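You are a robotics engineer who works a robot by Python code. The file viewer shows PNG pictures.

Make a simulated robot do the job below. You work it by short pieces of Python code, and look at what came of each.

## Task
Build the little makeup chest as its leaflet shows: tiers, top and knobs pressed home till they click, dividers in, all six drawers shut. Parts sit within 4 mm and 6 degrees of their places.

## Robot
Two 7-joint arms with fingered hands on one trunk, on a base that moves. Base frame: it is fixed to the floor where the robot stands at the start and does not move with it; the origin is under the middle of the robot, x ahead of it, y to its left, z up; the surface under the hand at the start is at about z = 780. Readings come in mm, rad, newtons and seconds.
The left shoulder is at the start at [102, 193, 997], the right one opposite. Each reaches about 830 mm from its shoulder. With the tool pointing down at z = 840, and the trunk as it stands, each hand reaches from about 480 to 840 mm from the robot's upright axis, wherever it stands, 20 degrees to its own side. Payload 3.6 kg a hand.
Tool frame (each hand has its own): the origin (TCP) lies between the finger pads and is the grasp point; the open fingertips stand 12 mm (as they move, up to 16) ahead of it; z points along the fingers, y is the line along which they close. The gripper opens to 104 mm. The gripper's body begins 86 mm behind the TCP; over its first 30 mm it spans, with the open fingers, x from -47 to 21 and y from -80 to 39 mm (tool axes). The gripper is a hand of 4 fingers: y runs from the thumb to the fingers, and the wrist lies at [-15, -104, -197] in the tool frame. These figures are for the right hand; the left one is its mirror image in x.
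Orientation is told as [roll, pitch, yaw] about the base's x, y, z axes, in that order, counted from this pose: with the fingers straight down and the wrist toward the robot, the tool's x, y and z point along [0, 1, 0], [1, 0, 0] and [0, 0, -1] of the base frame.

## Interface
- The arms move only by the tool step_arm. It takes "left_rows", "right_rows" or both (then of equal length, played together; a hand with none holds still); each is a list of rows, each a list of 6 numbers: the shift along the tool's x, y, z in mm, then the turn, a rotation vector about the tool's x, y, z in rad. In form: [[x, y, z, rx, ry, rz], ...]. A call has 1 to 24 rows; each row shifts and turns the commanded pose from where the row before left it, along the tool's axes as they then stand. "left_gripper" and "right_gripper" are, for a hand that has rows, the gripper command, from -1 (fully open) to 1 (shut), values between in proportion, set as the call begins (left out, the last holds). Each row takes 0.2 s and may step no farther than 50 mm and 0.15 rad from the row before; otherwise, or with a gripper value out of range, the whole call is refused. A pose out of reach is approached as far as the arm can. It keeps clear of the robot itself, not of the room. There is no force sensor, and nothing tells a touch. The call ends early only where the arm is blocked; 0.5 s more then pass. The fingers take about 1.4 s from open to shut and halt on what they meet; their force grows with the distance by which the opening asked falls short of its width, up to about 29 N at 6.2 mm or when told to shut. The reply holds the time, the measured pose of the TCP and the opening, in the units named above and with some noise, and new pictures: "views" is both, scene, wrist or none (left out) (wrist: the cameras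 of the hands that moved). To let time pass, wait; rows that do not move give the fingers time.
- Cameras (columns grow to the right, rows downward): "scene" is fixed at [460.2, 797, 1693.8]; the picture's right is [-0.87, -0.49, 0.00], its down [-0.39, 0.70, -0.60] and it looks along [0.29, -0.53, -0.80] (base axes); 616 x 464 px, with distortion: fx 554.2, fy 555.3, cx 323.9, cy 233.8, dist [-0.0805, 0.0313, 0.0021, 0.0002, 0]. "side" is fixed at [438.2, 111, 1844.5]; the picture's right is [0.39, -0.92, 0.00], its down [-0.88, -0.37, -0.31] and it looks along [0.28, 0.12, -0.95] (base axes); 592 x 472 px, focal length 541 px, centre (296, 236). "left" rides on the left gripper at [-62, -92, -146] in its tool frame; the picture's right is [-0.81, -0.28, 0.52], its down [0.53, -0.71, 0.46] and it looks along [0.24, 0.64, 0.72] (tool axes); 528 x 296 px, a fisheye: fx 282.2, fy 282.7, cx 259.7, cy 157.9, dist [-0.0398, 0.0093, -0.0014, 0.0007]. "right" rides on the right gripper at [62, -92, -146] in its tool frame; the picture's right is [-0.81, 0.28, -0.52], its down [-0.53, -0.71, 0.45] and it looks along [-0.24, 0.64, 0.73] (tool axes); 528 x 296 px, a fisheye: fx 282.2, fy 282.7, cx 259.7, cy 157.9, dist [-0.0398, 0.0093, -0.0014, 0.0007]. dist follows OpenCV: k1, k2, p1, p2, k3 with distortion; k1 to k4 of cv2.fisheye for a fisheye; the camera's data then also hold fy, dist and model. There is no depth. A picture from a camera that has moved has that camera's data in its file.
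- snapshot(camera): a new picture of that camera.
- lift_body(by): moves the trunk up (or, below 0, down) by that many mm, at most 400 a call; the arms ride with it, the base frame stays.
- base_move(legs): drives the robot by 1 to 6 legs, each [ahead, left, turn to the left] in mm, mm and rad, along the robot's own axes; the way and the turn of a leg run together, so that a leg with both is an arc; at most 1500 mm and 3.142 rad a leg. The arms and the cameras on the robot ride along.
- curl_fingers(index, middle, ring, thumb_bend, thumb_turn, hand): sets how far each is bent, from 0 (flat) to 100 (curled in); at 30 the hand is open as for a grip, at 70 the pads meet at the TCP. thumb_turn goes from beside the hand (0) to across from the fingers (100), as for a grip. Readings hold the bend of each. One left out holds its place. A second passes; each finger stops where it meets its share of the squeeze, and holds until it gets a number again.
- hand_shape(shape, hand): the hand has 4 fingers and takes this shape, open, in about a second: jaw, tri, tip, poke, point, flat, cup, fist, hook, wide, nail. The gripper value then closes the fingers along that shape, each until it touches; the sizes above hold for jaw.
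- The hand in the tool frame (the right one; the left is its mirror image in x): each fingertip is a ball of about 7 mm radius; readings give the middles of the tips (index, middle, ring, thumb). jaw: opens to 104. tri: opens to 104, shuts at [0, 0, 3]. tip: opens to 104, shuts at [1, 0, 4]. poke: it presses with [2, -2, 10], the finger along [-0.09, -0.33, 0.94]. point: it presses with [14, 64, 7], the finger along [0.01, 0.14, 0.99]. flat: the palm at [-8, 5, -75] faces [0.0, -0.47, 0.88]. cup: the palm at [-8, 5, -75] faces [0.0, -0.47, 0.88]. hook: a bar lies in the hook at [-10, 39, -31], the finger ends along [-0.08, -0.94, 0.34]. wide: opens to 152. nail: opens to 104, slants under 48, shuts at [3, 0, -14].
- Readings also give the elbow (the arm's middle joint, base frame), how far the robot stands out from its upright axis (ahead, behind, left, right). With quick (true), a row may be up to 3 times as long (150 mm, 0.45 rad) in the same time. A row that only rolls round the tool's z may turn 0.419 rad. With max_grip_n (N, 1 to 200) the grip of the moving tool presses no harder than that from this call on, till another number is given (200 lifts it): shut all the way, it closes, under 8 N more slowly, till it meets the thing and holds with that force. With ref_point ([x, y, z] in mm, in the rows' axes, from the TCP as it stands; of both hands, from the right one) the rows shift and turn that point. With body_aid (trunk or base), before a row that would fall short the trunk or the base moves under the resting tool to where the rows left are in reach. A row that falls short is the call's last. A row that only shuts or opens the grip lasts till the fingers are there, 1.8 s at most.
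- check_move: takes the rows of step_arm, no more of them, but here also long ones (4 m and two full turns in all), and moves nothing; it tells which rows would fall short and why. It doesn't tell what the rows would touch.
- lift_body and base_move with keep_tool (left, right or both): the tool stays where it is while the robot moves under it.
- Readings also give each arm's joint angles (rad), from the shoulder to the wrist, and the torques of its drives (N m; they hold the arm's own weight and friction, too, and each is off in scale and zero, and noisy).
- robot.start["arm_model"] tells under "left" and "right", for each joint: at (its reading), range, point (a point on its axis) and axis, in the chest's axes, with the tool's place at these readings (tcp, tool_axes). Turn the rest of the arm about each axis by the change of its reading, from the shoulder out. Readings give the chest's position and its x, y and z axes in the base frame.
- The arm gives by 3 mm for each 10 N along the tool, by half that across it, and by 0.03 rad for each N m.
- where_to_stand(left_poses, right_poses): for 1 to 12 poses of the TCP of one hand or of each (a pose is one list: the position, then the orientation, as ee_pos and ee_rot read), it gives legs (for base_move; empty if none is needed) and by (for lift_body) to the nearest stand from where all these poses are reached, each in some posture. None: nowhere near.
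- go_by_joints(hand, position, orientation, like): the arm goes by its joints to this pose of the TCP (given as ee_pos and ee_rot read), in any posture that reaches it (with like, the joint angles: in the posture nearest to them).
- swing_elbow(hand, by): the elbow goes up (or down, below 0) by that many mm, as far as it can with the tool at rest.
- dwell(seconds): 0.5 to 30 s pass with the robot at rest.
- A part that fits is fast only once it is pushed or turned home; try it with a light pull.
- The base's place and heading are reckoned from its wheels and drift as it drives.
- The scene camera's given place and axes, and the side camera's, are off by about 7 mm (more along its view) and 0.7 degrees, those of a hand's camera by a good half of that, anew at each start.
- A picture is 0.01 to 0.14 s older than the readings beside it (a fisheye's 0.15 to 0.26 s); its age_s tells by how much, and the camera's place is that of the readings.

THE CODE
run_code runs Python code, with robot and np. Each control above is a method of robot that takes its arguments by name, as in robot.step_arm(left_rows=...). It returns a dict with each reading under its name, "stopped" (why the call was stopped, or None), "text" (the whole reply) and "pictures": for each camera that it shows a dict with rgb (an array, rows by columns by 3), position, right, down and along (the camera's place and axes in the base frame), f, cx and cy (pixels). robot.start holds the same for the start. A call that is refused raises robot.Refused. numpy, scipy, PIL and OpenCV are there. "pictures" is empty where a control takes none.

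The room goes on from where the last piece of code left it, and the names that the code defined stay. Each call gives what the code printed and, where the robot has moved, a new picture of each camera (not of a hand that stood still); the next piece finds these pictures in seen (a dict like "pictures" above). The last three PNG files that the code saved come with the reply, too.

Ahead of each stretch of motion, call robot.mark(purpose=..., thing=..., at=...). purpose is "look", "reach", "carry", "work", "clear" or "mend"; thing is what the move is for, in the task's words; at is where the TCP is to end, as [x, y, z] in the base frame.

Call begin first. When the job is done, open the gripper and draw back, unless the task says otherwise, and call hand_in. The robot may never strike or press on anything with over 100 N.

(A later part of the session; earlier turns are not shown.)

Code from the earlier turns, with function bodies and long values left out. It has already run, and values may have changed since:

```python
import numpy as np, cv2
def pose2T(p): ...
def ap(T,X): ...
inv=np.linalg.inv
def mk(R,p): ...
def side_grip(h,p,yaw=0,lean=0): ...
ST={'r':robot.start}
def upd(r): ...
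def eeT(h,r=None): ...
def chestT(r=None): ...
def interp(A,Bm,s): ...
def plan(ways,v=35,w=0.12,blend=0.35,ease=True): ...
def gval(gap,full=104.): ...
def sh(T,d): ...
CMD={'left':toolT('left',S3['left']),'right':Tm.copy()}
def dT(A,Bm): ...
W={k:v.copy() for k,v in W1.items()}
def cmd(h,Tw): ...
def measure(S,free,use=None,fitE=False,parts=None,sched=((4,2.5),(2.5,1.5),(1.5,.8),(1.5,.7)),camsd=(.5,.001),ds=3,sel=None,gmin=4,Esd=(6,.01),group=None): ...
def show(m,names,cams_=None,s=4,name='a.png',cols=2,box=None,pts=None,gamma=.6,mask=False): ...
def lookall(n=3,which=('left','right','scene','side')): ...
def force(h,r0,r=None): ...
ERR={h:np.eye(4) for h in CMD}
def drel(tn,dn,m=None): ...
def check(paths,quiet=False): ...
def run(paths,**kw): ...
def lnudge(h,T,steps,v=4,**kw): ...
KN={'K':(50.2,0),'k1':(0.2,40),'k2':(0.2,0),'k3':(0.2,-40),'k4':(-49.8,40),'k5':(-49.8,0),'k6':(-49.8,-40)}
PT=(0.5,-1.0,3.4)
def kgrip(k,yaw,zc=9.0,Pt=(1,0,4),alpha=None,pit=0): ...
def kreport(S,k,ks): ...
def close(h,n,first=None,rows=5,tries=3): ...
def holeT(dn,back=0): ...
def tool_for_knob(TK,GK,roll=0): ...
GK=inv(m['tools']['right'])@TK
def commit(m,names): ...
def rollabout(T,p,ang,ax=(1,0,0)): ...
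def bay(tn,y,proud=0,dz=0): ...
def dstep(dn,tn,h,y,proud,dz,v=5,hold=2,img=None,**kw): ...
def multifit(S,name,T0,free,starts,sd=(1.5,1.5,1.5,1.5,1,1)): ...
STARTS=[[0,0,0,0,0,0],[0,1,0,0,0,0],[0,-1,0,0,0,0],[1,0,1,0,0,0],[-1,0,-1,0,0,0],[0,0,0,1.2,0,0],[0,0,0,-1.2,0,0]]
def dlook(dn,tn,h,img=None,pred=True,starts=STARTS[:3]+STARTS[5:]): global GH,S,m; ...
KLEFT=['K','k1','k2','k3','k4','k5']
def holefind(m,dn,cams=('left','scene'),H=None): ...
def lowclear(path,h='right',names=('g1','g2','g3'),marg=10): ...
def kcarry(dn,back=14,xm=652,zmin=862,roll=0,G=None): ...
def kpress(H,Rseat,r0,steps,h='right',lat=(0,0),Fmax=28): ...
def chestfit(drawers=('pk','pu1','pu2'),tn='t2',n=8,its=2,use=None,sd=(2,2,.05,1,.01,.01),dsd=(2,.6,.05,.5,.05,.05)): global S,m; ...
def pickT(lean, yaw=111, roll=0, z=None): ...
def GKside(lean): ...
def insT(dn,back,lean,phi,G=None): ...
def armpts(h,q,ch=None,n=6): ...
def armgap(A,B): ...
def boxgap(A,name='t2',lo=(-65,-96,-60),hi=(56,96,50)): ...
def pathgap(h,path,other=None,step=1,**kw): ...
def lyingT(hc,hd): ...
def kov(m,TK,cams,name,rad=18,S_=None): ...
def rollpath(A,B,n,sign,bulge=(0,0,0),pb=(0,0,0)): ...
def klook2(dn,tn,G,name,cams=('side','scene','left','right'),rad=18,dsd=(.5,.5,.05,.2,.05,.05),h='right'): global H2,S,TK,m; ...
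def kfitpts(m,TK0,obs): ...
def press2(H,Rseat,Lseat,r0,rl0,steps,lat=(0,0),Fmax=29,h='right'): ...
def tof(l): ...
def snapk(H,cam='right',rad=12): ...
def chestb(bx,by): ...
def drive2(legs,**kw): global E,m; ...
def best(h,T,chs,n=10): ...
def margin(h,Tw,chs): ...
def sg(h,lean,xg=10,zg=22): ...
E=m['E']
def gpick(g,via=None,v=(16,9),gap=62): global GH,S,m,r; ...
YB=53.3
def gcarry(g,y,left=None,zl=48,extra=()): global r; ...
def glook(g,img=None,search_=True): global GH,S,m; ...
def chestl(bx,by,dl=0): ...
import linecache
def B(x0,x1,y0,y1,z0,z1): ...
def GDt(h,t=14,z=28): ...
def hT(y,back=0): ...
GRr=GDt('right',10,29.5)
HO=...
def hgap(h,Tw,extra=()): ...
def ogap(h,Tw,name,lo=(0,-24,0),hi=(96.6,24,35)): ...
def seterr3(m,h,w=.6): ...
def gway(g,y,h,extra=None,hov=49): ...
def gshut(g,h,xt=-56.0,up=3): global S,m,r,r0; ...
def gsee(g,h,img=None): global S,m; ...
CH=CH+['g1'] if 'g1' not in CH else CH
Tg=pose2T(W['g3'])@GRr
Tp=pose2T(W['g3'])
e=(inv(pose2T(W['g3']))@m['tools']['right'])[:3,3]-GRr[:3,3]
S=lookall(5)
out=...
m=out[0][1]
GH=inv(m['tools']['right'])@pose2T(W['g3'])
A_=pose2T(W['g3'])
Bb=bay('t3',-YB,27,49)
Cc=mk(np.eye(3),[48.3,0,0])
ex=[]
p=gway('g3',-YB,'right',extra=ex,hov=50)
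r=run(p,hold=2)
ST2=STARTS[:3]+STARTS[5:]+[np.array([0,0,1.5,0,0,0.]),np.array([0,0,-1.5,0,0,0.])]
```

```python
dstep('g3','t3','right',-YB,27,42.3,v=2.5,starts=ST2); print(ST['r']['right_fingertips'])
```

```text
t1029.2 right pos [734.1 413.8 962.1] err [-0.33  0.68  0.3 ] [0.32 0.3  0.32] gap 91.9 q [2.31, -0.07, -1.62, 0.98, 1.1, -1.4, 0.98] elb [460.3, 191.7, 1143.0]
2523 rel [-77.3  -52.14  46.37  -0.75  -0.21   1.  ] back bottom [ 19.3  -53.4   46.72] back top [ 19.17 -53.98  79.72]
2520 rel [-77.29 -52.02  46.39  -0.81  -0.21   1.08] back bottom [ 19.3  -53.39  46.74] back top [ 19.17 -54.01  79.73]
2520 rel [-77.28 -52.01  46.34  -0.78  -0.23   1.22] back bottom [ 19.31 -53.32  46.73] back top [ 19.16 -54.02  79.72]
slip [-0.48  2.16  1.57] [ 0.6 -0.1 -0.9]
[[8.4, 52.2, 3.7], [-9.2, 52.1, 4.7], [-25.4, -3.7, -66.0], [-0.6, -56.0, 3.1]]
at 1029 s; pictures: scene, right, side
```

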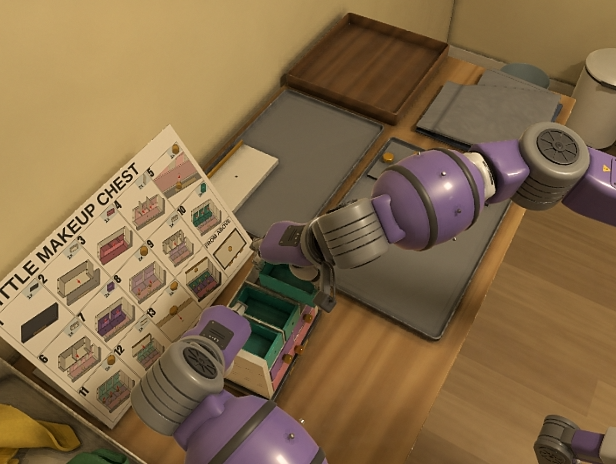

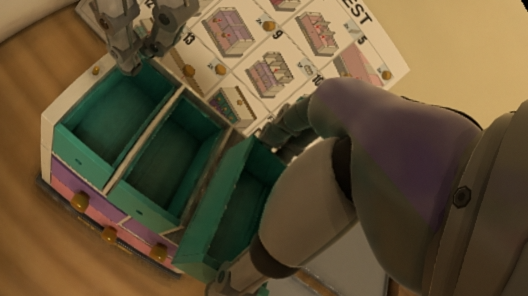

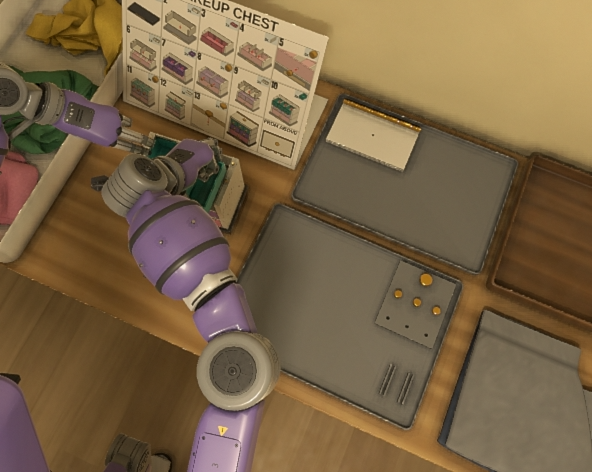

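```python
T3=pose2T(m['W']['t3']); r0=ST['r']
Tc=E@CMD['right']; Tn=rollabout(Tc,ap(T3,[5,-53,46]),np.radians(.45),(0,0,1)); Tn=sh(Tn,T3[:3,:3]@np.array([0,-.15,-2]))
r=run(plan({'right':[inv(E)@Tn,inv(E)@sh(Tn,[0,0,-3.3])]},v=1.5,ease=False),hold=1); F=force('right',r0); print('F',F.round(1),r['right_fingertips'])
dlook('g3','t3','right',starts=ST2)
```

```text
t1030.3 right pos [733.3 413.4 957.6] err [-1.15  0.69  1.1 ] [ 0.32  0.3  -0.13] gap 91.8 q [2.3, -0.07, -1.63, 1.0, 1.09, -1.39, 0.99] elb [462.4, 191.3, 1139.4]
F [ 0.2 -0.   0.4] [[8.4, 52.2, 3.7], [-8.7, 52.3, 5.5], [-25.4, -3.7, -66.0], [-0.9, -56.3, 2.9]]
2312 rel [-78.05 -52.72  42.13  -0.33   0.08   1.35] back bottom [ 18.55 -53.28  42.01] back top [ 18.59 -54.06  75.  ]
2311 rel [-78.04 -52.73  42.23  -0.38   0.11   1.13] back bottom [ 18.56 -53.38  42.05] back top [ 18.61 -54.03  75.04]
2310 rel [-78.09 -52.77  42.3   -0.36   0.15   1.11] back bottom [ 18.51 -53.38  42.05] back top [ 18.59 -54.01  75.04]
slip [-0.33 -0.61  0.73] [0.39 0.39 0.45]
at 1030 s; pictures: scene, right, side
```

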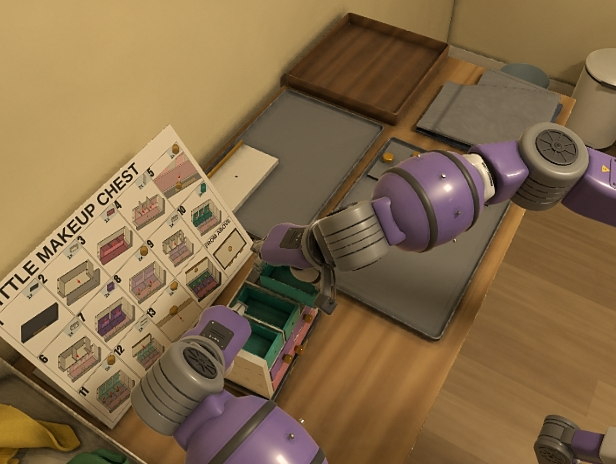

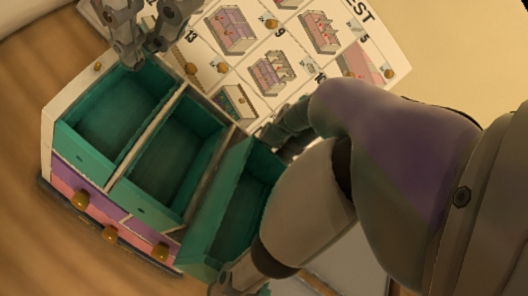

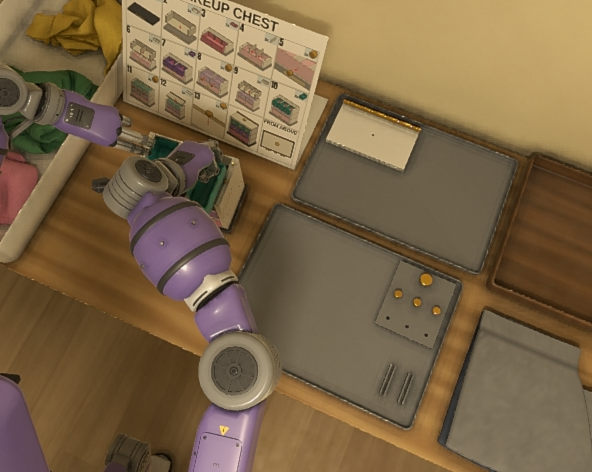

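```python
r=lnudge('right',T3,[[0,0,-5]],v=2.5,hold=0); F=force('right',r0); print('F',F.round(1))
if F[2]>-2.5:
    r=lnudge('right',T3,[[0.5,0,-14],[.5,0,-28]],v=5,hold=0); F=force('right',r0); print('F',F.round(1))
    if F[2]>-3.5:
        r=lnudge('right',T3,[[0,0,-4.8]],v=2.4,hold=1); F=force('right',r0); print('F',F.round(1))
dlook('g3','t3','right',starts=ST2)
```

```text
t1031.0 right pos [732.7 412.1 951.3] err [-1.75 -0.61 -0.2 ] [ 0.32  0.36 -0.13] gap 91.8 q [2.29, -0.06, -1.63, 1.0, 1.09, -1.39, 1.0] elb [465.7, 190.2, 1141.3]
F [0.5 0.2 0.3]
t1032.6 right pos [734.  414.3 923.5] err [-0.93  1.53 -0.  ] [ 0.26  0.36 -0.13] gap 91.8 q [2.24, -0.07, -1.65, 1.0, 1.05, -1.36, 1.02] elb [464.3, 190.6, 1122.0]
F [-0.8 -0.   2.2]
t1033.3 right pos [735.2 414.4 920.3] err [0.27 1.63 1.6 ] [ 0.34  0.07 -0.18] gap 92.2 q [2.24, -0.07, -1.65, 1.0, 1.04, -1.35, 1.03] elb [465.5, 192.8, 1119.9]
F [-0.1  0.2 -2.1]
1158 rel [-76.61 -51.99   5.54   0.75  -0.05   1.07] back bottom [ 19.98 -50.73   5.62] back top [ 19.96 -51.34  38.61]
1150 rel [-76.48 -52.35   5.52   0.66  -0.03   0.73] back bottom [ 20.11 -51.24   5.57] back top [ 20.09 -51.66  38.57]
1149 rel [-76.43 -52.91   5.46   0.76   0.11  -0.11] back bottom [ 20.16 -51.63   5.29] back top [ 20.22 -51.57  38.29]
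slip [0.2  0.25 0.82] [-0.25  0.07  1.01]
at 1033 s; pictures: scene, right, side
```

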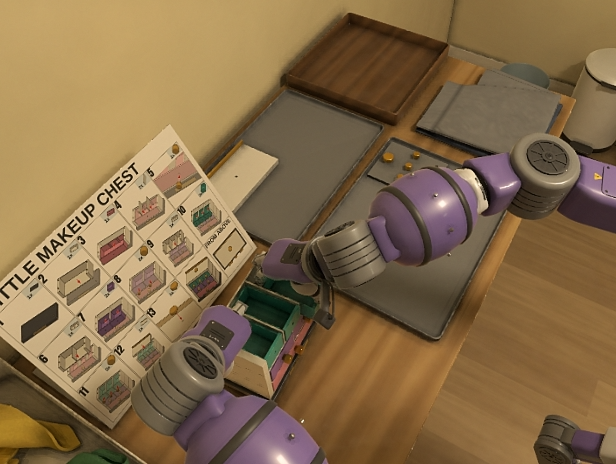

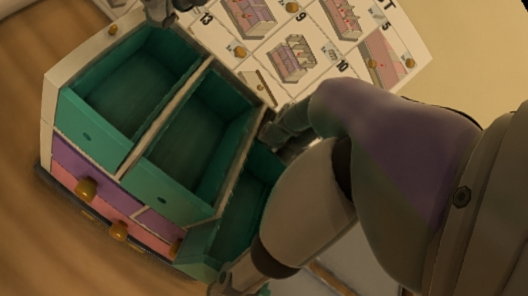

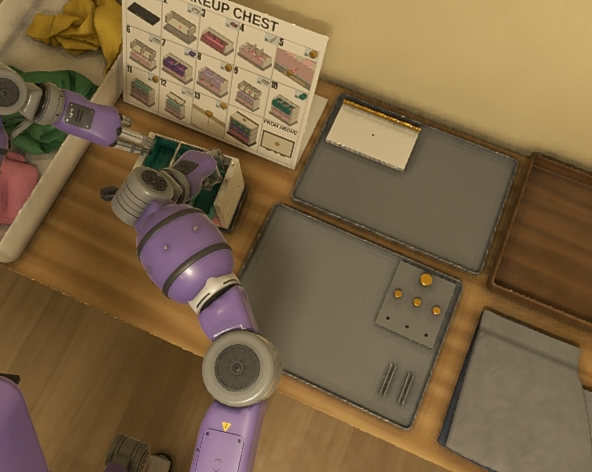

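```python
gshut('g3','right',xt=-55.8,up=1.5)
show(m,['g3','g1','g2','t3'],s=3,name='t1.png',cols=2)
```

```text
open 97.6 [[9.5, 58.9, 2.6], [-9.2, 57.6, 5.2], [-25.2, -7.5, -55.7], [-0.1, -60.2, 0.3]] [31.0, 30.0, 96.0, 14.0, 98.0]
thumb [-88.27 -49.47  33.84]
gaps [(10, 0), (-4, 16)]
t1037.9 right pos [761.7 419.9 935.4] err [-3.36  1.68 -0.25] [0.17 0.53 0.36] gap 101.2 q [2.2, -0.01, -1.65, 1.14, 0.75, -1.27, 1.16] elb [468.2, 175.7, 1111.0]
F [1.6 0.6 0.4] [0.2, -60.5, 1.0]
1123 rel [-50.75 -52.25   4.19   0.25  -0.    -0.  ] back bottom [ 45.85 -51.83   4.2 ] back top [ 45.84 -51.83  37.2 ]
1002 rel [-49.67 -51.83   4.18   0.04   0.    -0.  ] back bottom [ 46.93 -51.77   4.17] back top [ 46.93 -51.76  37.17]
822 rel [-54.05 -51.83   4.22   0.11  -0.02  -0.  ] back bottom [ 42.55 -51.65   4.24] back top [ 42.54 -51.65  37.24]
thumb now [-57.19 -49.8   32.45]
at 1038 s; pictures: scene, right, side, t1.png
```

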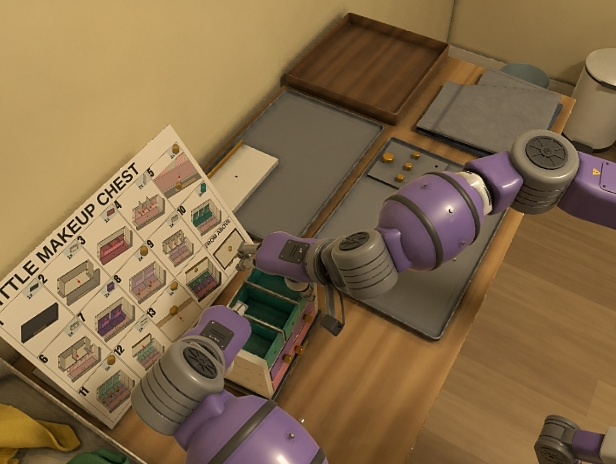

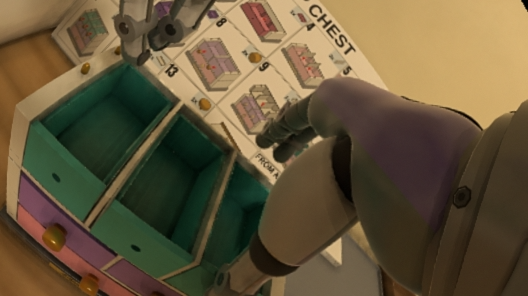

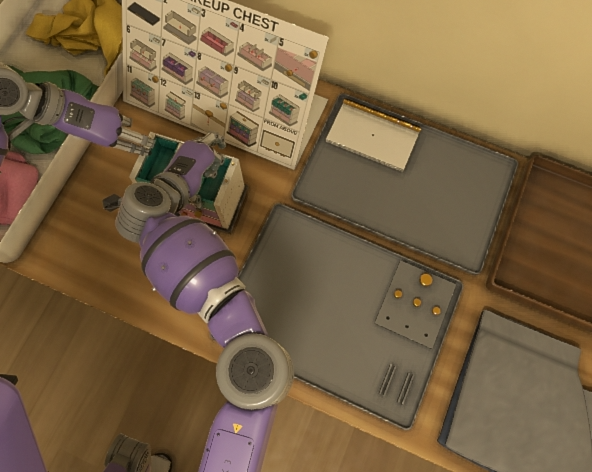

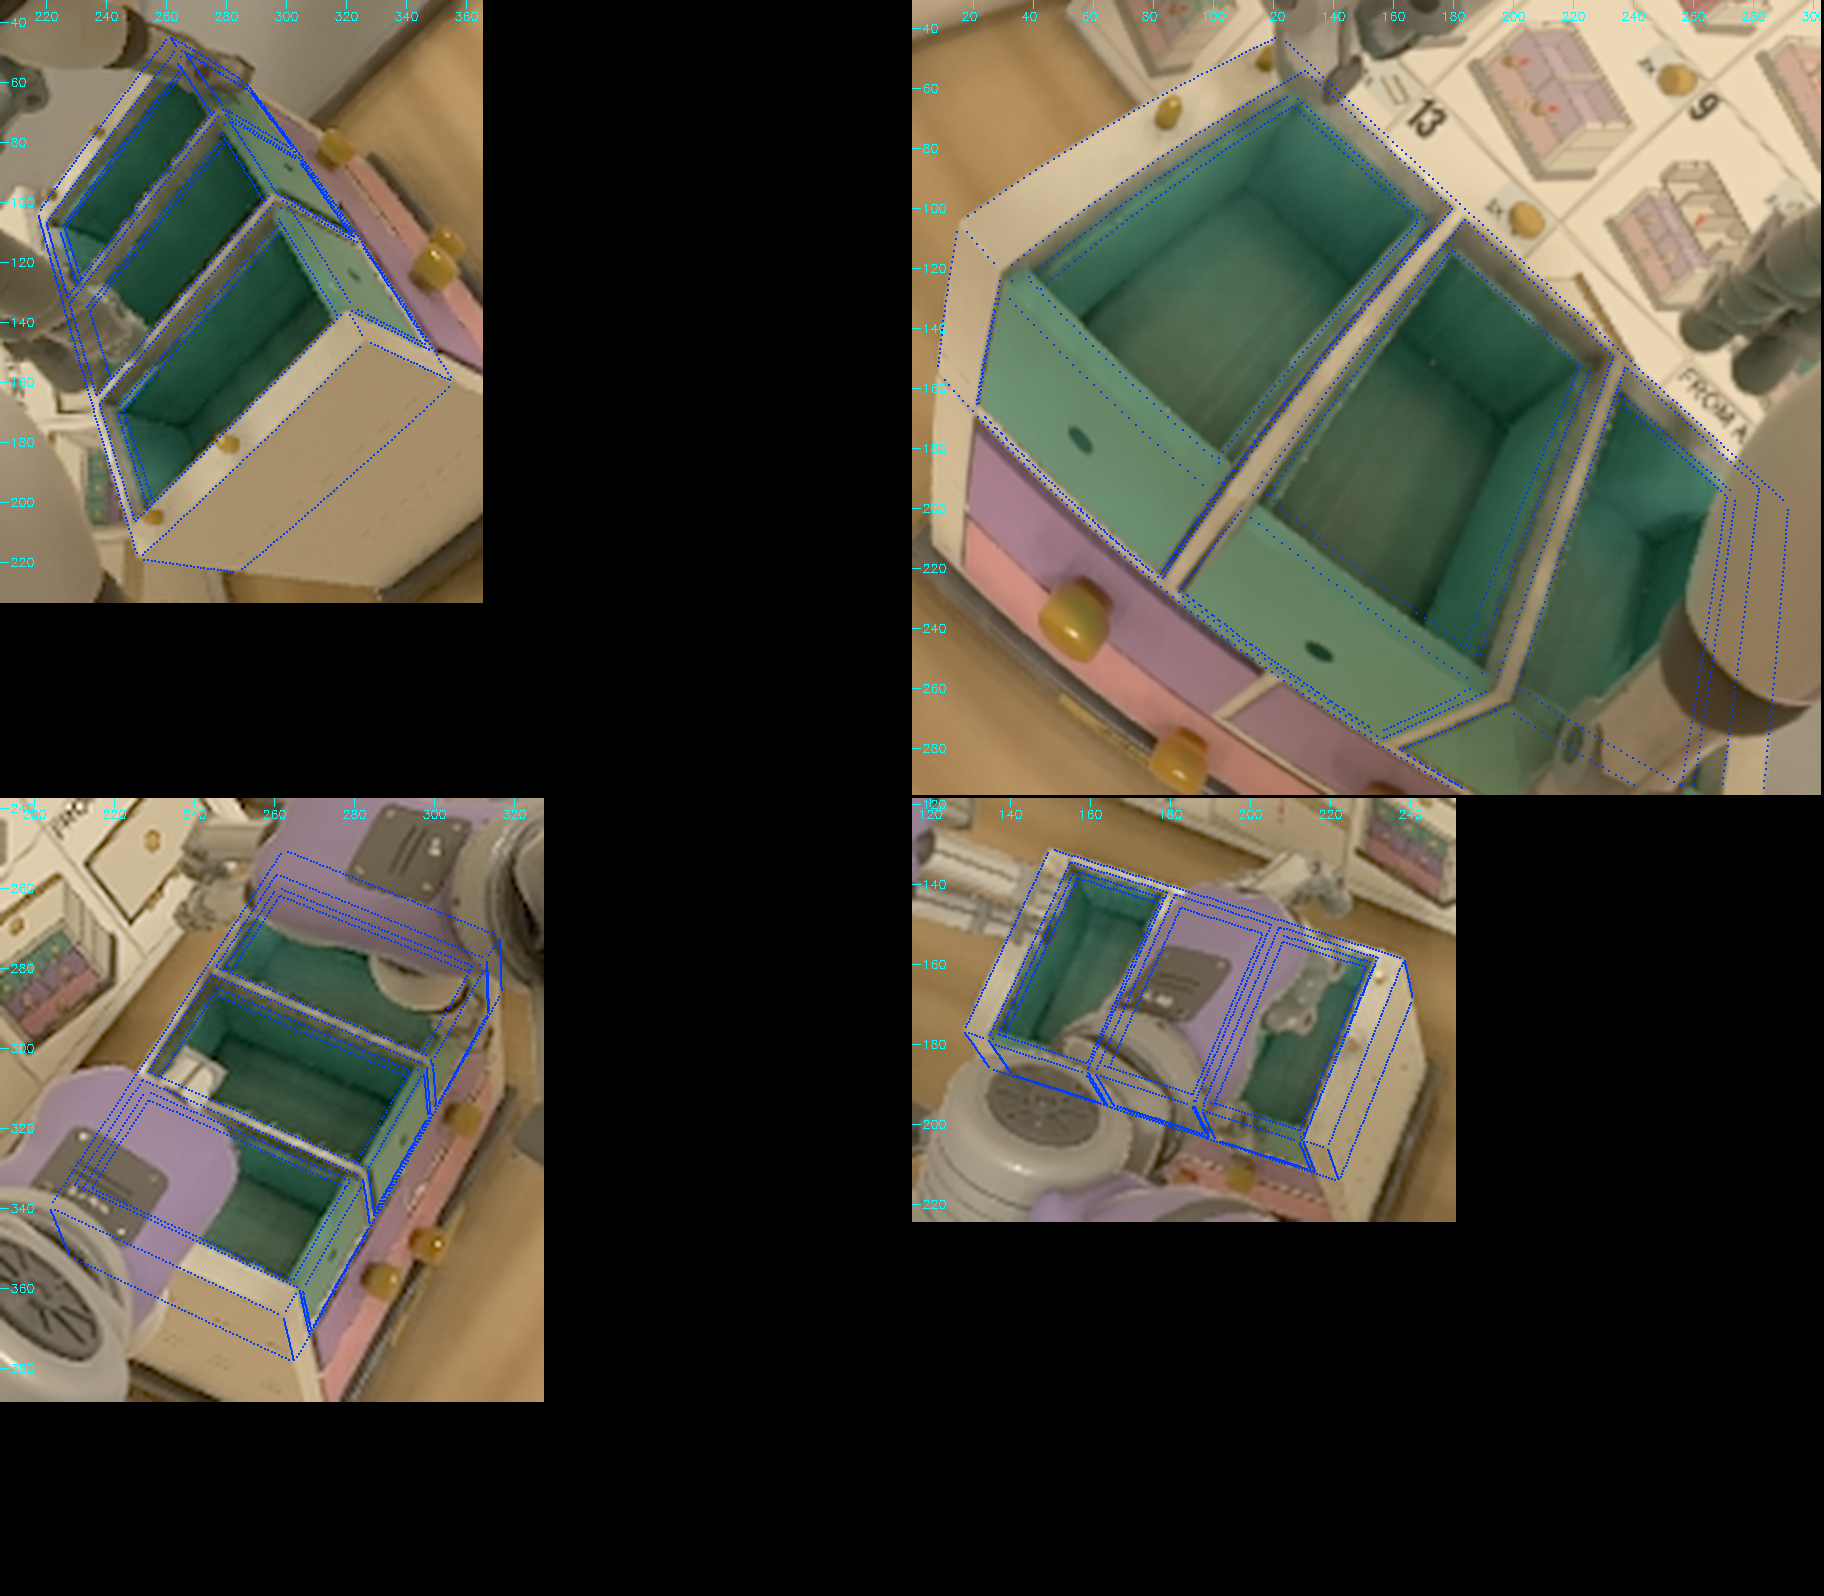

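```python
commit(m,['g3']); CH=CH+['g3'] if 'g3' not in CH else CH
idx=[i for i in range(275) if 'kgrip(' in ''.join(linecache.getlines('code%d'%i))]; print(idx)
idp=[i for i in range(275) if 'kpress(' in ''.join(linecache.getlines('code%d'%i)) or 'press2(' in ''.join(linecache.getlines('code%d'%i))]; print(idp)
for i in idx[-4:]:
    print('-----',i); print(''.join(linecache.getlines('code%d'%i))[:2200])
```

```text
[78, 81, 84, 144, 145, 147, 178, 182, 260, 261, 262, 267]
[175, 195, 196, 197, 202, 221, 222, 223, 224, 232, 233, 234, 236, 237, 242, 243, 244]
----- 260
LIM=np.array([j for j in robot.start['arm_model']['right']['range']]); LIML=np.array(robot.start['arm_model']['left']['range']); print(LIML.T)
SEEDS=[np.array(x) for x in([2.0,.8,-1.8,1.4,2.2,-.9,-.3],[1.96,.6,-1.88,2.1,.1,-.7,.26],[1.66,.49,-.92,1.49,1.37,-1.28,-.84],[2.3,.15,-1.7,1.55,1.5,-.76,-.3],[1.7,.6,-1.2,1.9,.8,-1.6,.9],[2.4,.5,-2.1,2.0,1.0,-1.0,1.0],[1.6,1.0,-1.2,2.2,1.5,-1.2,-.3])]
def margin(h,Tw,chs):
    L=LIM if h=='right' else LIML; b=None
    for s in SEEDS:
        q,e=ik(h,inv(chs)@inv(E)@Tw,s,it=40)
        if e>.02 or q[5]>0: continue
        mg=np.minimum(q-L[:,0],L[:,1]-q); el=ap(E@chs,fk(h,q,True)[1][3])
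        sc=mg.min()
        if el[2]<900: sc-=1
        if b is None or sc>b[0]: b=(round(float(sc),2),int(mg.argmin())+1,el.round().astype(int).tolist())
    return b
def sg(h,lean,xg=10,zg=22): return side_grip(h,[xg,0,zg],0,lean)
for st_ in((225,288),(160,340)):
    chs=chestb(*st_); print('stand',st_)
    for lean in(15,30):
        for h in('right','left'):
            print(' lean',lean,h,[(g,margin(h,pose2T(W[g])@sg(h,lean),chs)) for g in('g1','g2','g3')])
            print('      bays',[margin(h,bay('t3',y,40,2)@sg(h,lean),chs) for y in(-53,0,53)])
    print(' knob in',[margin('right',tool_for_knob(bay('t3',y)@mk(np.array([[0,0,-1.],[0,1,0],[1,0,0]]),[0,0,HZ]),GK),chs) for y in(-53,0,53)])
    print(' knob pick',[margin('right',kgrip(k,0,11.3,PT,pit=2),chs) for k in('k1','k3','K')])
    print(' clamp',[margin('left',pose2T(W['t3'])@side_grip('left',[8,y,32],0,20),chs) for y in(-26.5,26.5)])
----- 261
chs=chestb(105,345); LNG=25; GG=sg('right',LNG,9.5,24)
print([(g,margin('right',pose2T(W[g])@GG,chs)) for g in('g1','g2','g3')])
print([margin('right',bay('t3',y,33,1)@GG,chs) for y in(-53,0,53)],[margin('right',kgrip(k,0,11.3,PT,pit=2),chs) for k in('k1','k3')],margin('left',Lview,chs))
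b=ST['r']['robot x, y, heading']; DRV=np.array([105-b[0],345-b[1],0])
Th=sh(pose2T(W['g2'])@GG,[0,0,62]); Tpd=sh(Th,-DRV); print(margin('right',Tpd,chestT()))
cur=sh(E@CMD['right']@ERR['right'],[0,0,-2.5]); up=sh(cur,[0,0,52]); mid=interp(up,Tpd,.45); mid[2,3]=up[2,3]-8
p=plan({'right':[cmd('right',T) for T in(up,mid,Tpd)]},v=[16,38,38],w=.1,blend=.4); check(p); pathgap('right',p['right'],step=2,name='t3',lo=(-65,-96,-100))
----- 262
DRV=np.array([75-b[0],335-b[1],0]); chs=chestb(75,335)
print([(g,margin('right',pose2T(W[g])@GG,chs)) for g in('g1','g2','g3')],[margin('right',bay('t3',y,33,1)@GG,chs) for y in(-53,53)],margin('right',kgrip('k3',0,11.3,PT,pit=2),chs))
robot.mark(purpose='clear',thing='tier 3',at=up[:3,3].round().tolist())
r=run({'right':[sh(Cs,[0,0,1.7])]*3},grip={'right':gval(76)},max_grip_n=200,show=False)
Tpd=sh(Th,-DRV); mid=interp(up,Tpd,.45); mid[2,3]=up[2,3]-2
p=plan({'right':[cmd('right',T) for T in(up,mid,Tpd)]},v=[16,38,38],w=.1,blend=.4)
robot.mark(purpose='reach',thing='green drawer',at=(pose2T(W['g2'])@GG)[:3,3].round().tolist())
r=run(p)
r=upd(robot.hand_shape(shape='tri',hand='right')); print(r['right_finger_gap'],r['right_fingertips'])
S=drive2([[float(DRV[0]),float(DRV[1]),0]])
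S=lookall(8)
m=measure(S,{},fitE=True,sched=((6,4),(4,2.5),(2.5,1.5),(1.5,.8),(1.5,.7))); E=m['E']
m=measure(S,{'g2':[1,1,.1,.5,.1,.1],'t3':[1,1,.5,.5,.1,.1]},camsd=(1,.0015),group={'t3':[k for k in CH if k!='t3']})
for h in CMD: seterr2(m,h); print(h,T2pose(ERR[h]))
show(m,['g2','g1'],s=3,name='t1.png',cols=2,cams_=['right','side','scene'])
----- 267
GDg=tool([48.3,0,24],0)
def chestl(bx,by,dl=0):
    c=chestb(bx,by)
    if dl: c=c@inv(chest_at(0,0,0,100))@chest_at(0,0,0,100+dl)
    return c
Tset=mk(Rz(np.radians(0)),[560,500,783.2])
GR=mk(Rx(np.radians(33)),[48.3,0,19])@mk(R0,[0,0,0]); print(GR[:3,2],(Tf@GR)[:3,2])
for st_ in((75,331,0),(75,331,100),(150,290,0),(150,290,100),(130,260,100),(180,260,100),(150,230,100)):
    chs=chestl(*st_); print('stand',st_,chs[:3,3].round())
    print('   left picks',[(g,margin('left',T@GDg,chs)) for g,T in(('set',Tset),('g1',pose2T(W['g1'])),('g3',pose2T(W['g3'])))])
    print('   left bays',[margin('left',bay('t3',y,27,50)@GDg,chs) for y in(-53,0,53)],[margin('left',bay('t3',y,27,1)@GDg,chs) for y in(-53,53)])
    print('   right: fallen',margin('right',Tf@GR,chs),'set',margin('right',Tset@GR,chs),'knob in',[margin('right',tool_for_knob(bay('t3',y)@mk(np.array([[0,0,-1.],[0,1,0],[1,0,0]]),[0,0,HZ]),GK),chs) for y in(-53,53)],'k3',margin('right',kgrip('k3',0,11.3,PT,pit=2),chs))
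at 1038 s; pictures: none, as the robot has not moved
```

```python
T3=pose2T(W['t3']); ch=chestT()
def Lclamp(y,z=26): return pose2T(W['t3'])@side_grip('left',[3,y,z],0,7)
print([margin('left',Lclamp(y),ch) for y in(26.5,-26.5)])
ERR['right']=mk(np.eye(3),[0.3,-0.5,0]); ERR['left']=mk(np.eye(3),[0,0,2.0])
KCUR='k1'; Tk=kgrip(KCUR,0,11.3,PT,pit=2); Th=sh(Tk,[0,0,30])
a=E@CMD['right']@ERR['right']
w0=sh(a,[-10,-2,16]); w1=interp(a,Th,.25); w1[:3,3]=[735,330,965]; w2=interp(a,Th,.7); w2[:3,3]=[722,130,905]
pr=plan({'right':[cmd('right',T) for T in (w0,w1,w2,Th)]},v=[10,38,46,30],w=.14,blend=.45)['right']
TL=E@CMD['left']@ERR['left']
pl=plan({'left':[cmd('left',T) for T in (sh(interp(TL,Lclamp(26.5,68),.7),[0,0,8]),Lclamp(26.5,60))]},v=[18,12],w=.1,blend=.45)['left']
print(len(pr),len(pl),[hgap('right',E@T@ERR['right'])[0] for T in pr[:9]])
n1=7; pl_=[CMD['left']]*n1+pl; pl_=pl_+[pl_[-1]]*(len(pr)-len(pl_)); pr_=pr+[pr[-1]]*(len(pl_)-len(pr))
check({'left':pl_,'right':pr_}); pathgap('right',pr_,pl_,step=2,name='t3',lo=(-68,-96,-100))
# clearance between the hands at the press poses
HT=np.array([[1,11,4,7],[2,20,-2,8],[3,28,-9,9],[6,45,-30,10],[8,38,-58,10],[8,28,-88,13],[0,-11,3,7],[0,-28,-12,9],[0,-45,-50,13],[0,-50,-70,18]]+[[x,y,z,9.5] for x in(-9,-26) for y,z in((30,-24),(15,-25),(2,-30),(28,-50),(22,-75))]+HO[-6:].tolist(),float)
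for g,yc in(('g2',26.5),('g1',26.5),('g3',-26.5)):
    A_=np.c_[ap(tool_for_knob(holeT(g,-8),GK),HT[:,:3]),HT[:,3]]; B_=np.c_[ap(Lclamp(yc),HT[:,:3]*[-1,1,1]),HT[:,3]]; print(g,armgap(A_,B_))
```

```text
[(0.52, 4, [455, 609, 1080]), (0.52, 4, [461, 586, 1103])]
15 8 [-1, 4, 15, 31, 52, 84, 124, 165, 204]
15 rows: every row is in reach
0 [762.0, 415.0, 940.0] chest (-14, 20) arm (70, 15, 16) table 139 q [2.2, -0.0, -1.7, 1.1, 0.7, -1.3, 1.2]
2 [750.0, 391.0, 955.0] chest (1, 20) arm (98, 21, 16) table 154 q [2.2, 0.1, -1.6, 1.3, 0.8, -1.3, 1.2]
4 [736.0, 318.0, 959.0] chest (35, 20) arm (170, 21, 16) table 158 q [2.2, 0.4, -1.5, 1.6, 0.9, -1.2, 1.2]
6 [729.0, 233.0, 936.0] chest (113, 20) arm (256, 21, 16) table 135 q [2.1, 0.7, -1.5, 1.7, 1.0, -1.1, 1.1]
8 [725.0, 153.0, 910.0] chest (193, 20) arm (275, 0, 0) table 109 q [2.0, 0.9, -1.5, 1.6, 1.2, -0.9, 0.9]
10 [723.0, 89.0, 883.0] chest (257, 20) arm (275, 0, 0) table 82 q [2.0, 1.0, -1.4, 1.5, 1.5, -0.8, 0.6]
12 [724.0, 37.0, 856.0] chest (309, 20) arm (275, 0, 0) table 55 q [1.9, 1.0, -1.4, 1.3, 1.8, -0.8, 0.2]
14 [724.0, -1.0, 836.0] chest (346, 20) arm (275, 0, 0) table 35 q [1.8, 1.0, -1.3, 1.1, 2.0, -0.8, -0.0]
g2 (38, 16, 8)
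g1 (36, 6, 2)
g3 (37, 6, 2)
at 1038 s; pictures: scene, side
```

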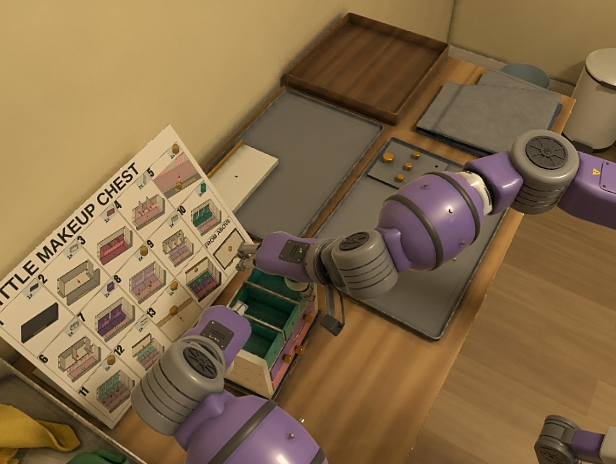

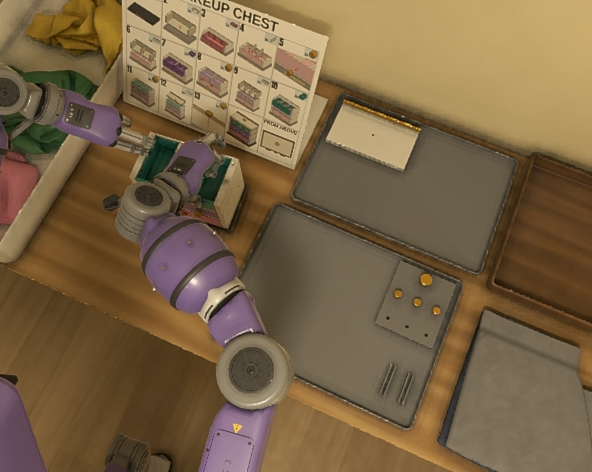

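```python
robot.mark(purpose='clear',thing='green drawer',at=[745,375,962])
w1=interp(a,Th,.12); w1[:3,3]=[745,375,962]
r=run(plan({'right':[cmd('right',T) for T in (w0,w1)]},v=[10,24],w=.12,blend=.45))
robot.mark(purpose='reach',thing='small knob for the left green drawer',at=Tk[:3,3].round().tolist())
upd(robot.hand_shape(shape='tip',hand='right')); upd(robot.hand_shape(shape='jaw',hand='left'))
pr=plan({'right':[cmd('right',T) for T in (w2,Th)]},v=[44,30],w=.14,blend=.45)['right']
pl_=[CMD['left']]*2+pl; n=max(len(pr),len(pl_)); pl_=pl_+[pl_[-1]]*(n-len(pl_)); pr=pr+[pr[-1]]*(n-len(pr))
r=run({'left':pl_,'right':pr},grip={'right':gval(28),'left':gval(24)},max_grip_n=200,hold=2)
S=lookall(6); Tt=kreport(S,KCUR,KLEFT)
m=measure(S,{'t3':[.7,.7,.05,.3,.01,.01]},camsd=(1.5,.002),group={'t3':[k for k in CH if k!='t3']})
TL=inv(pose2T(m['W']['t3']))@m['tools']['left']; print('left',TL[:3,3],ap(TL,r['left_fingertips']).round(1).tolist(),'ee',ap(inv(pose2T(W['t3'])),(E@eeT('left'))[:3,3]))
```

```text
t1039.4 right pos [744.7 378.4 961.6] err [-0.88  0.86 -0.55] [ 0.25  0.17 -0.13] gap 99.1 q [2.24, 0.19, -1.6, 1.38, 0.82, -1.31, 1.21] elb [470.4, 113.4, 1126.5]
t1044.1 left pos [759.8 494.4 945.8] err [ 0.82  1.47 -2.18] [ 0.03 -0.13  0.08] gap 24.6 q [2.13, 0.36, -1.2, 0.54, 1.85, -1.48, -1.36] elb [455.3, 614.3, 1100.8]
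t1044.1 right pos [724.8   3.4 835.6] err [-1.83  1.27 -0.37] [-0.06  0.23  0.22] gap 28.1 q [1.76, 0.99, -1.26, 1.06, 1.98, -0.84, -0.0] elb [341.2, -108.8, 1032.1]
n 741 med 0.198
cams {'right': [-0.24, -0.94, 0.43, -0.02, -0.04, 0.06]} E [0. 0. 0.]
knobcam [ 0.12 -0.68  0.22 -0.21 -0.06 -0.14]
  pinch [ 0.63  0.39 40.56] ee [-1.34  1.02 40.75] fk [-0.22  2.13 39.77] cam [-0.66 -0.32 40.12]
  tips [[22.061616178060248, 0.2167855335164992, 38.342141162440846], [-20.36831595316329, -0.4950145138568849, 40.88265292827143]]
n 5277 med 0.251
t3 [759.06 463.72 885.99   4.44   0.03   0.03] d [ 0.2   0.27  0.01  0.07  0.   -0.  ] sd [0.16 0.16 0.05 0.05 0.01 0.01]
cams {'left': [1.32, -1.09, 1.51, 0.03, -0.24, 0.01], 'right': [-0.06, -1.18, 0.67, -0.04, -0.07, 0.07], 'scene': [0.06, 0.11, -0.12, 0.01, 0.01, -0.01], 'side': [0.01, 0.0, 0.14, 0.01, -0.01, 0.03]} E [ 0. -0.  0.]
left [ 2.   26.16 57.97] [[-3.4, 6.8, 53.2], [14.0, 7.0, 54.8], [28.8, 6.2, 61.0], [2.0, 45.1, 55.3]] ee [ 3.7  27.89 59.81]
at 1044 s; pictures: scene, right, left, side
```

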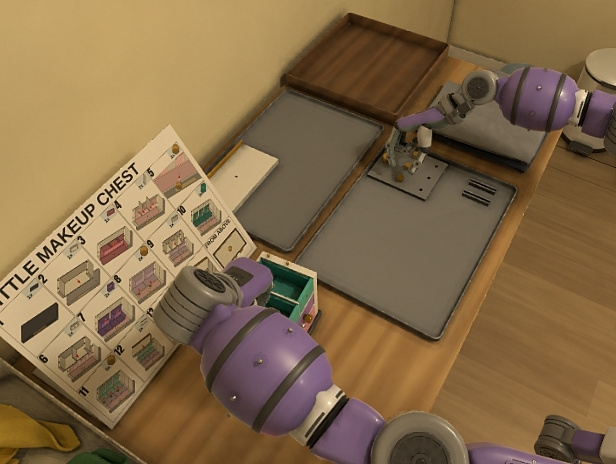

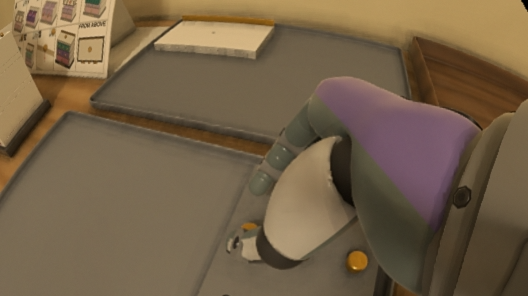

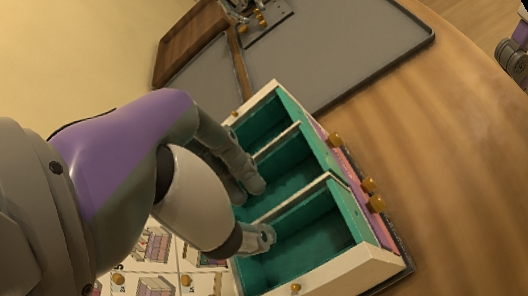

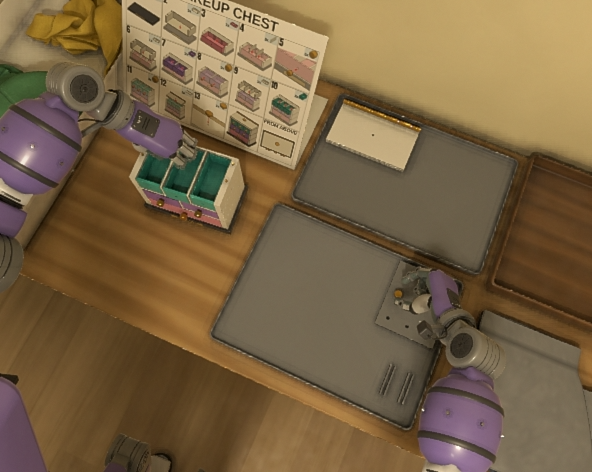

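```python
commit(m,CH); seterr3(m,'left',.7)
ERR['right']=inv(E@CMD['right'])@Tt
Tk=sh(kgrip(KCUR,0,11.3,PT,pit=2),[0,.3,0])
pr=plan({'right':[cmd('right',sh(Tk,[0,0,8])),cmd('right',Tk)]},v=[16,5])['right']
pl=plan({'left':[cmd('left',Lclamp(26.5,27))]},v=8)['left']; n=max(len(pr),len(pl))
r=run({'left':pl+[pl[-1]]*(n-len(pl)),'right':pr+[pr[-1]]*(n-len(pr))},hold=2)
S=lookall(6); Tt=kreport(S,KCUR,KLEFT)
m=measure(S,dict({'t3':[.5,.5,.05,.3,.01,.01]},**{g:[1,.7,.1,.4,.05,.05] for g in('g1','g2','g3')}),camsd=(1.5,.002),group={'t3':[k for k in CH if k not in('t3','g1','g2','g3')]})
TL=inv(pose2T(m['W']['t3']))@m['tools']['left']; print('left',TL[:3,3],ap(TL,r['left_fingertips']).round(1).tolist())
for g in('g2','g1','g3'): drel('t3',g,m)
show(m,['g2','g1','t3'],cams_=['left','side'],s=4,name='t2.png',cols=2)
```

```text
t1045.6 left pos [759.5 494.5 913.8] err [-0.03  1.61 -2.66] [-0.04 -0.37  0.21] gap 24.6 q [2.07, 0.37, -1.19, 0.56, 1.84, -1.44, -1.38] elb [452.3, 613.9, 1084.5]
t1045.6 right pos [725.6   3.6 806.1] err [-0.37  1.57 -0.61] [0.2  0.45 0.09] gap 28.1 q [1.7, 0.96, -1.24, 1.02, 2.0, -0.8, -0.05] elb [344.1, -101.1, 1017.7]
n 609 med 0.225
cams {'right': [1.35, -0.58, 0.66, -0.04, -0.0, -0.01]} E [ 0. -0.  0.]
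knobcam [ 0.19 -0.38  0.65 -0.03 -0.13 -0.12]
  pinch [ 0.55  1.17 11.22] ee [-0.52  1.24 11.27] fk [-0.31  2.98 12.57] cam [-1.24  2.14 11.71]
  tips [[21.97240035059353, 0.797594033593465, 8.941088531877224], [-20.455032944409574, 0.5022288847201088, 11.602979481351605]]
n 5206 med 0.208
t3 [759.03 463.84 885.99   4.37   0.03   0.03] d [-0.04  0.12  0.01 -0.06 -0.   -0.  ] sd [0.15 0.15 0.05 0.05 0.01 0.01]
g1 [707.51 458.98 890.1    4.33   0.03   0.05] d [-1.75 -1.84  0.01  0.16 -0.01  0.  ] sd [0.18 0.25 0.1  0.25 0.05 0.05]
g2 [705.57 513.35 890.1    4.4    0.04   0.03] d [ 1.25  0.61 -0.01  0.03  0.   -0.  ] sd [0.19 0.23 0.1  0.2  0.05 0.05]
g3 [713.51 406.27 890.43   4.03   0.02   0.03] d [ 1.33 -1.31  0.01 -0.48 -0.    0.  ] sd [0.16 0.25 0.09 0.23 0.05 0.05]
cams {'left': [1.4, -0.33, 0.42, 0.0, 0.02, -0.17], 'right': [1.53, -0.79, 0.61, -0.07, -0.03, -0.02], 'scene': [-0.0, 0.14, -0.14, 0.0, 0.0, -0.01], 'side': [-0.02, -0.02, 0.13, 0.01, -0.01, 0.03]} E [ 0. -0.  0.]
left [ 3.05 26.01 26.82] [[-2.3, 6.7, 22.1], [15.1, 6.9, 23.6], [29.9, 6.1, 29.7], [3.0, 44.9, 24.2]]
rel [-49.53  53.45   4.06   0.03   0.02   0.  ] back bottom [47.07 53.49  4.03] back top [47.08 53.49 37.03]
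rel [-51.74  -0.91   4.08  -0.04   0.01   0.02] back bottom [44.86 -0.98  4.07] back top [44.87 -1.   37.07]
rel [-49.77 -53.93   4.44  -0.34  -0.01   0.  ] back bottom [ 46.82 -54.5    4.45] back top [ 46.82 -54.5   37.45]
at 1046 s; pictures: scene, right, left, side, t2.png
```

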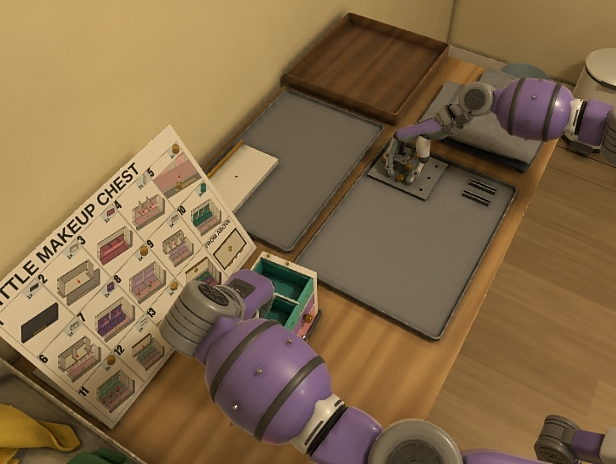

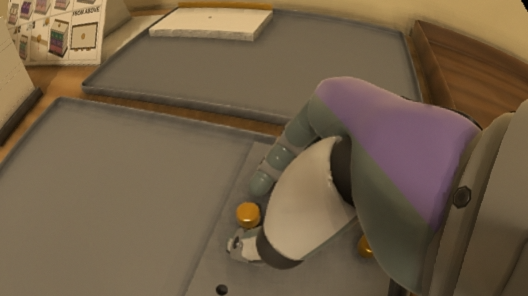

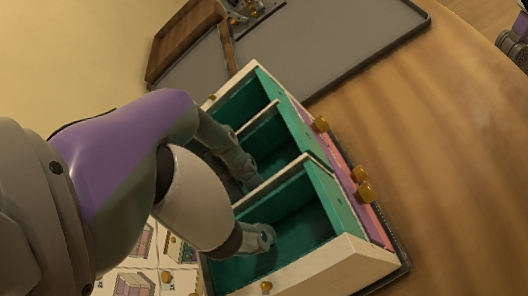

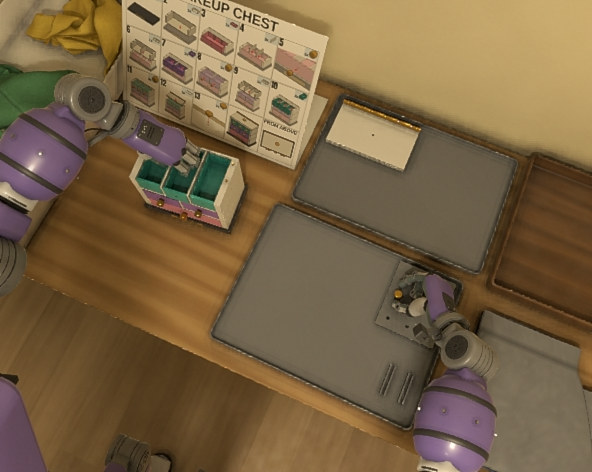

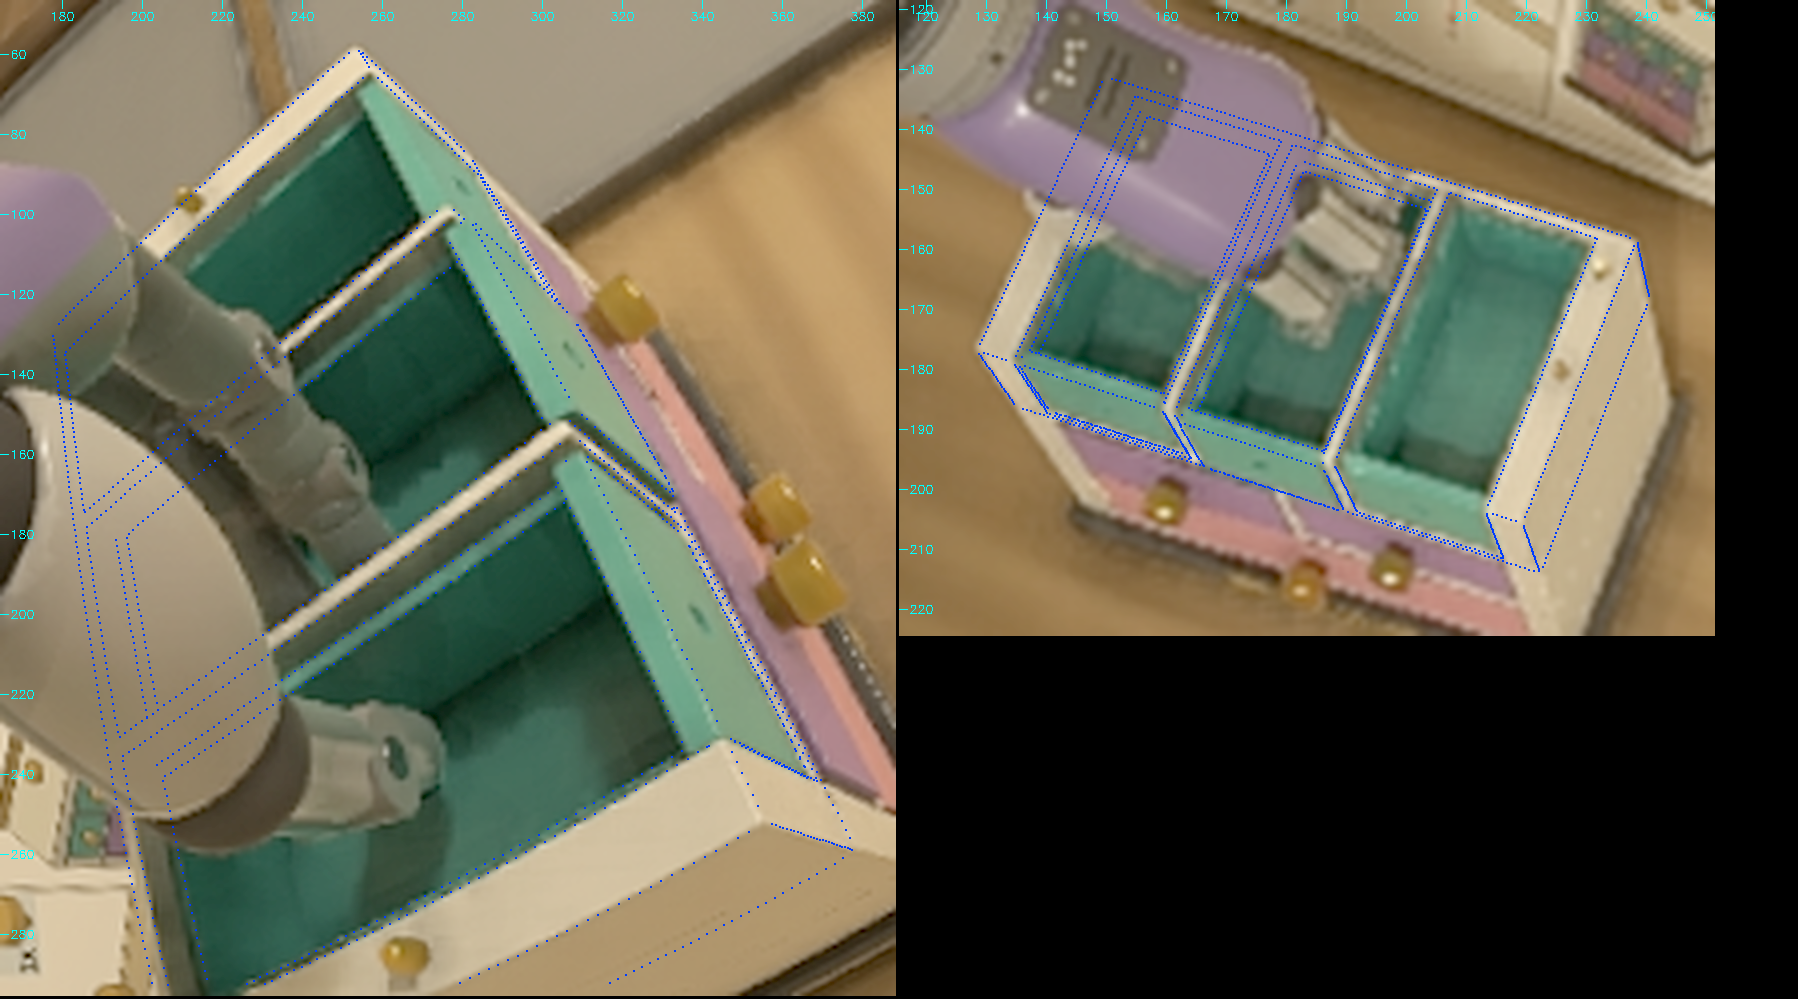

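```python
commit(m,CH)
for g in('g2','g1','g3'): holefind(m,g,cams=('left',))
r=close('right',15,first=[-.2,-.9,0],rows=6)
S=lookall(6); Tt=kreport(S,KCUR,KLEFT)
GKn=inv(Tt)@mk(np.eye(3),ap(pose2T(W['hold']),[*KN[KCUR],0])); print(GKn[:3,2:],GK[:3,2:])
```

```text
g2 left [339.65 201.33] [339.09 200.62] 49 offset (up,left) [ 0.47 -0.36]
g1 left [307.67 135.25] [311.11 131.83] 77 offset (up,left) [-18.4  -16.41]
g3 left [280.12  93.27] [280.49  92.31] 39 offset (up,left) [-3.08 -4.44]
gap 0.2 [[4.7, -4.2, 1.0], [-9.3, -3.9, -49.0], [-25.7, -6.7, -58.5], [-5.8, 2.4, -1.4]]
n 615 med 0.183
cams {'right': [-0.02, 0.72, 0.44, -0.07, -0.01, 0.01]} E [-0. -0. -0.]
knobcam [-0.19  1.57 -0.17  0.5   0.15  0.28]
  pinch [-1.53 -0.52 11.07] ee [-0.12 -0.65 11.97] fk [-1.29  0.29 11.16] cam [-0.18 -0.35 12.64]
  tips [[-4.576863936368952, 1.6882588996308243, 15.484998198014022], [1.8295062193046303, -8.441393501701874, 11.495190726885927]]
[[ 0.55 -5.13]
 [-0.03  0.88]
 [-0.83 12.88]] [[ 0.58 -5.13]
 [ 0.08 -0.29]
 [-0.81 11.98]]
at 1050 s; pictures: scene, right, side
```

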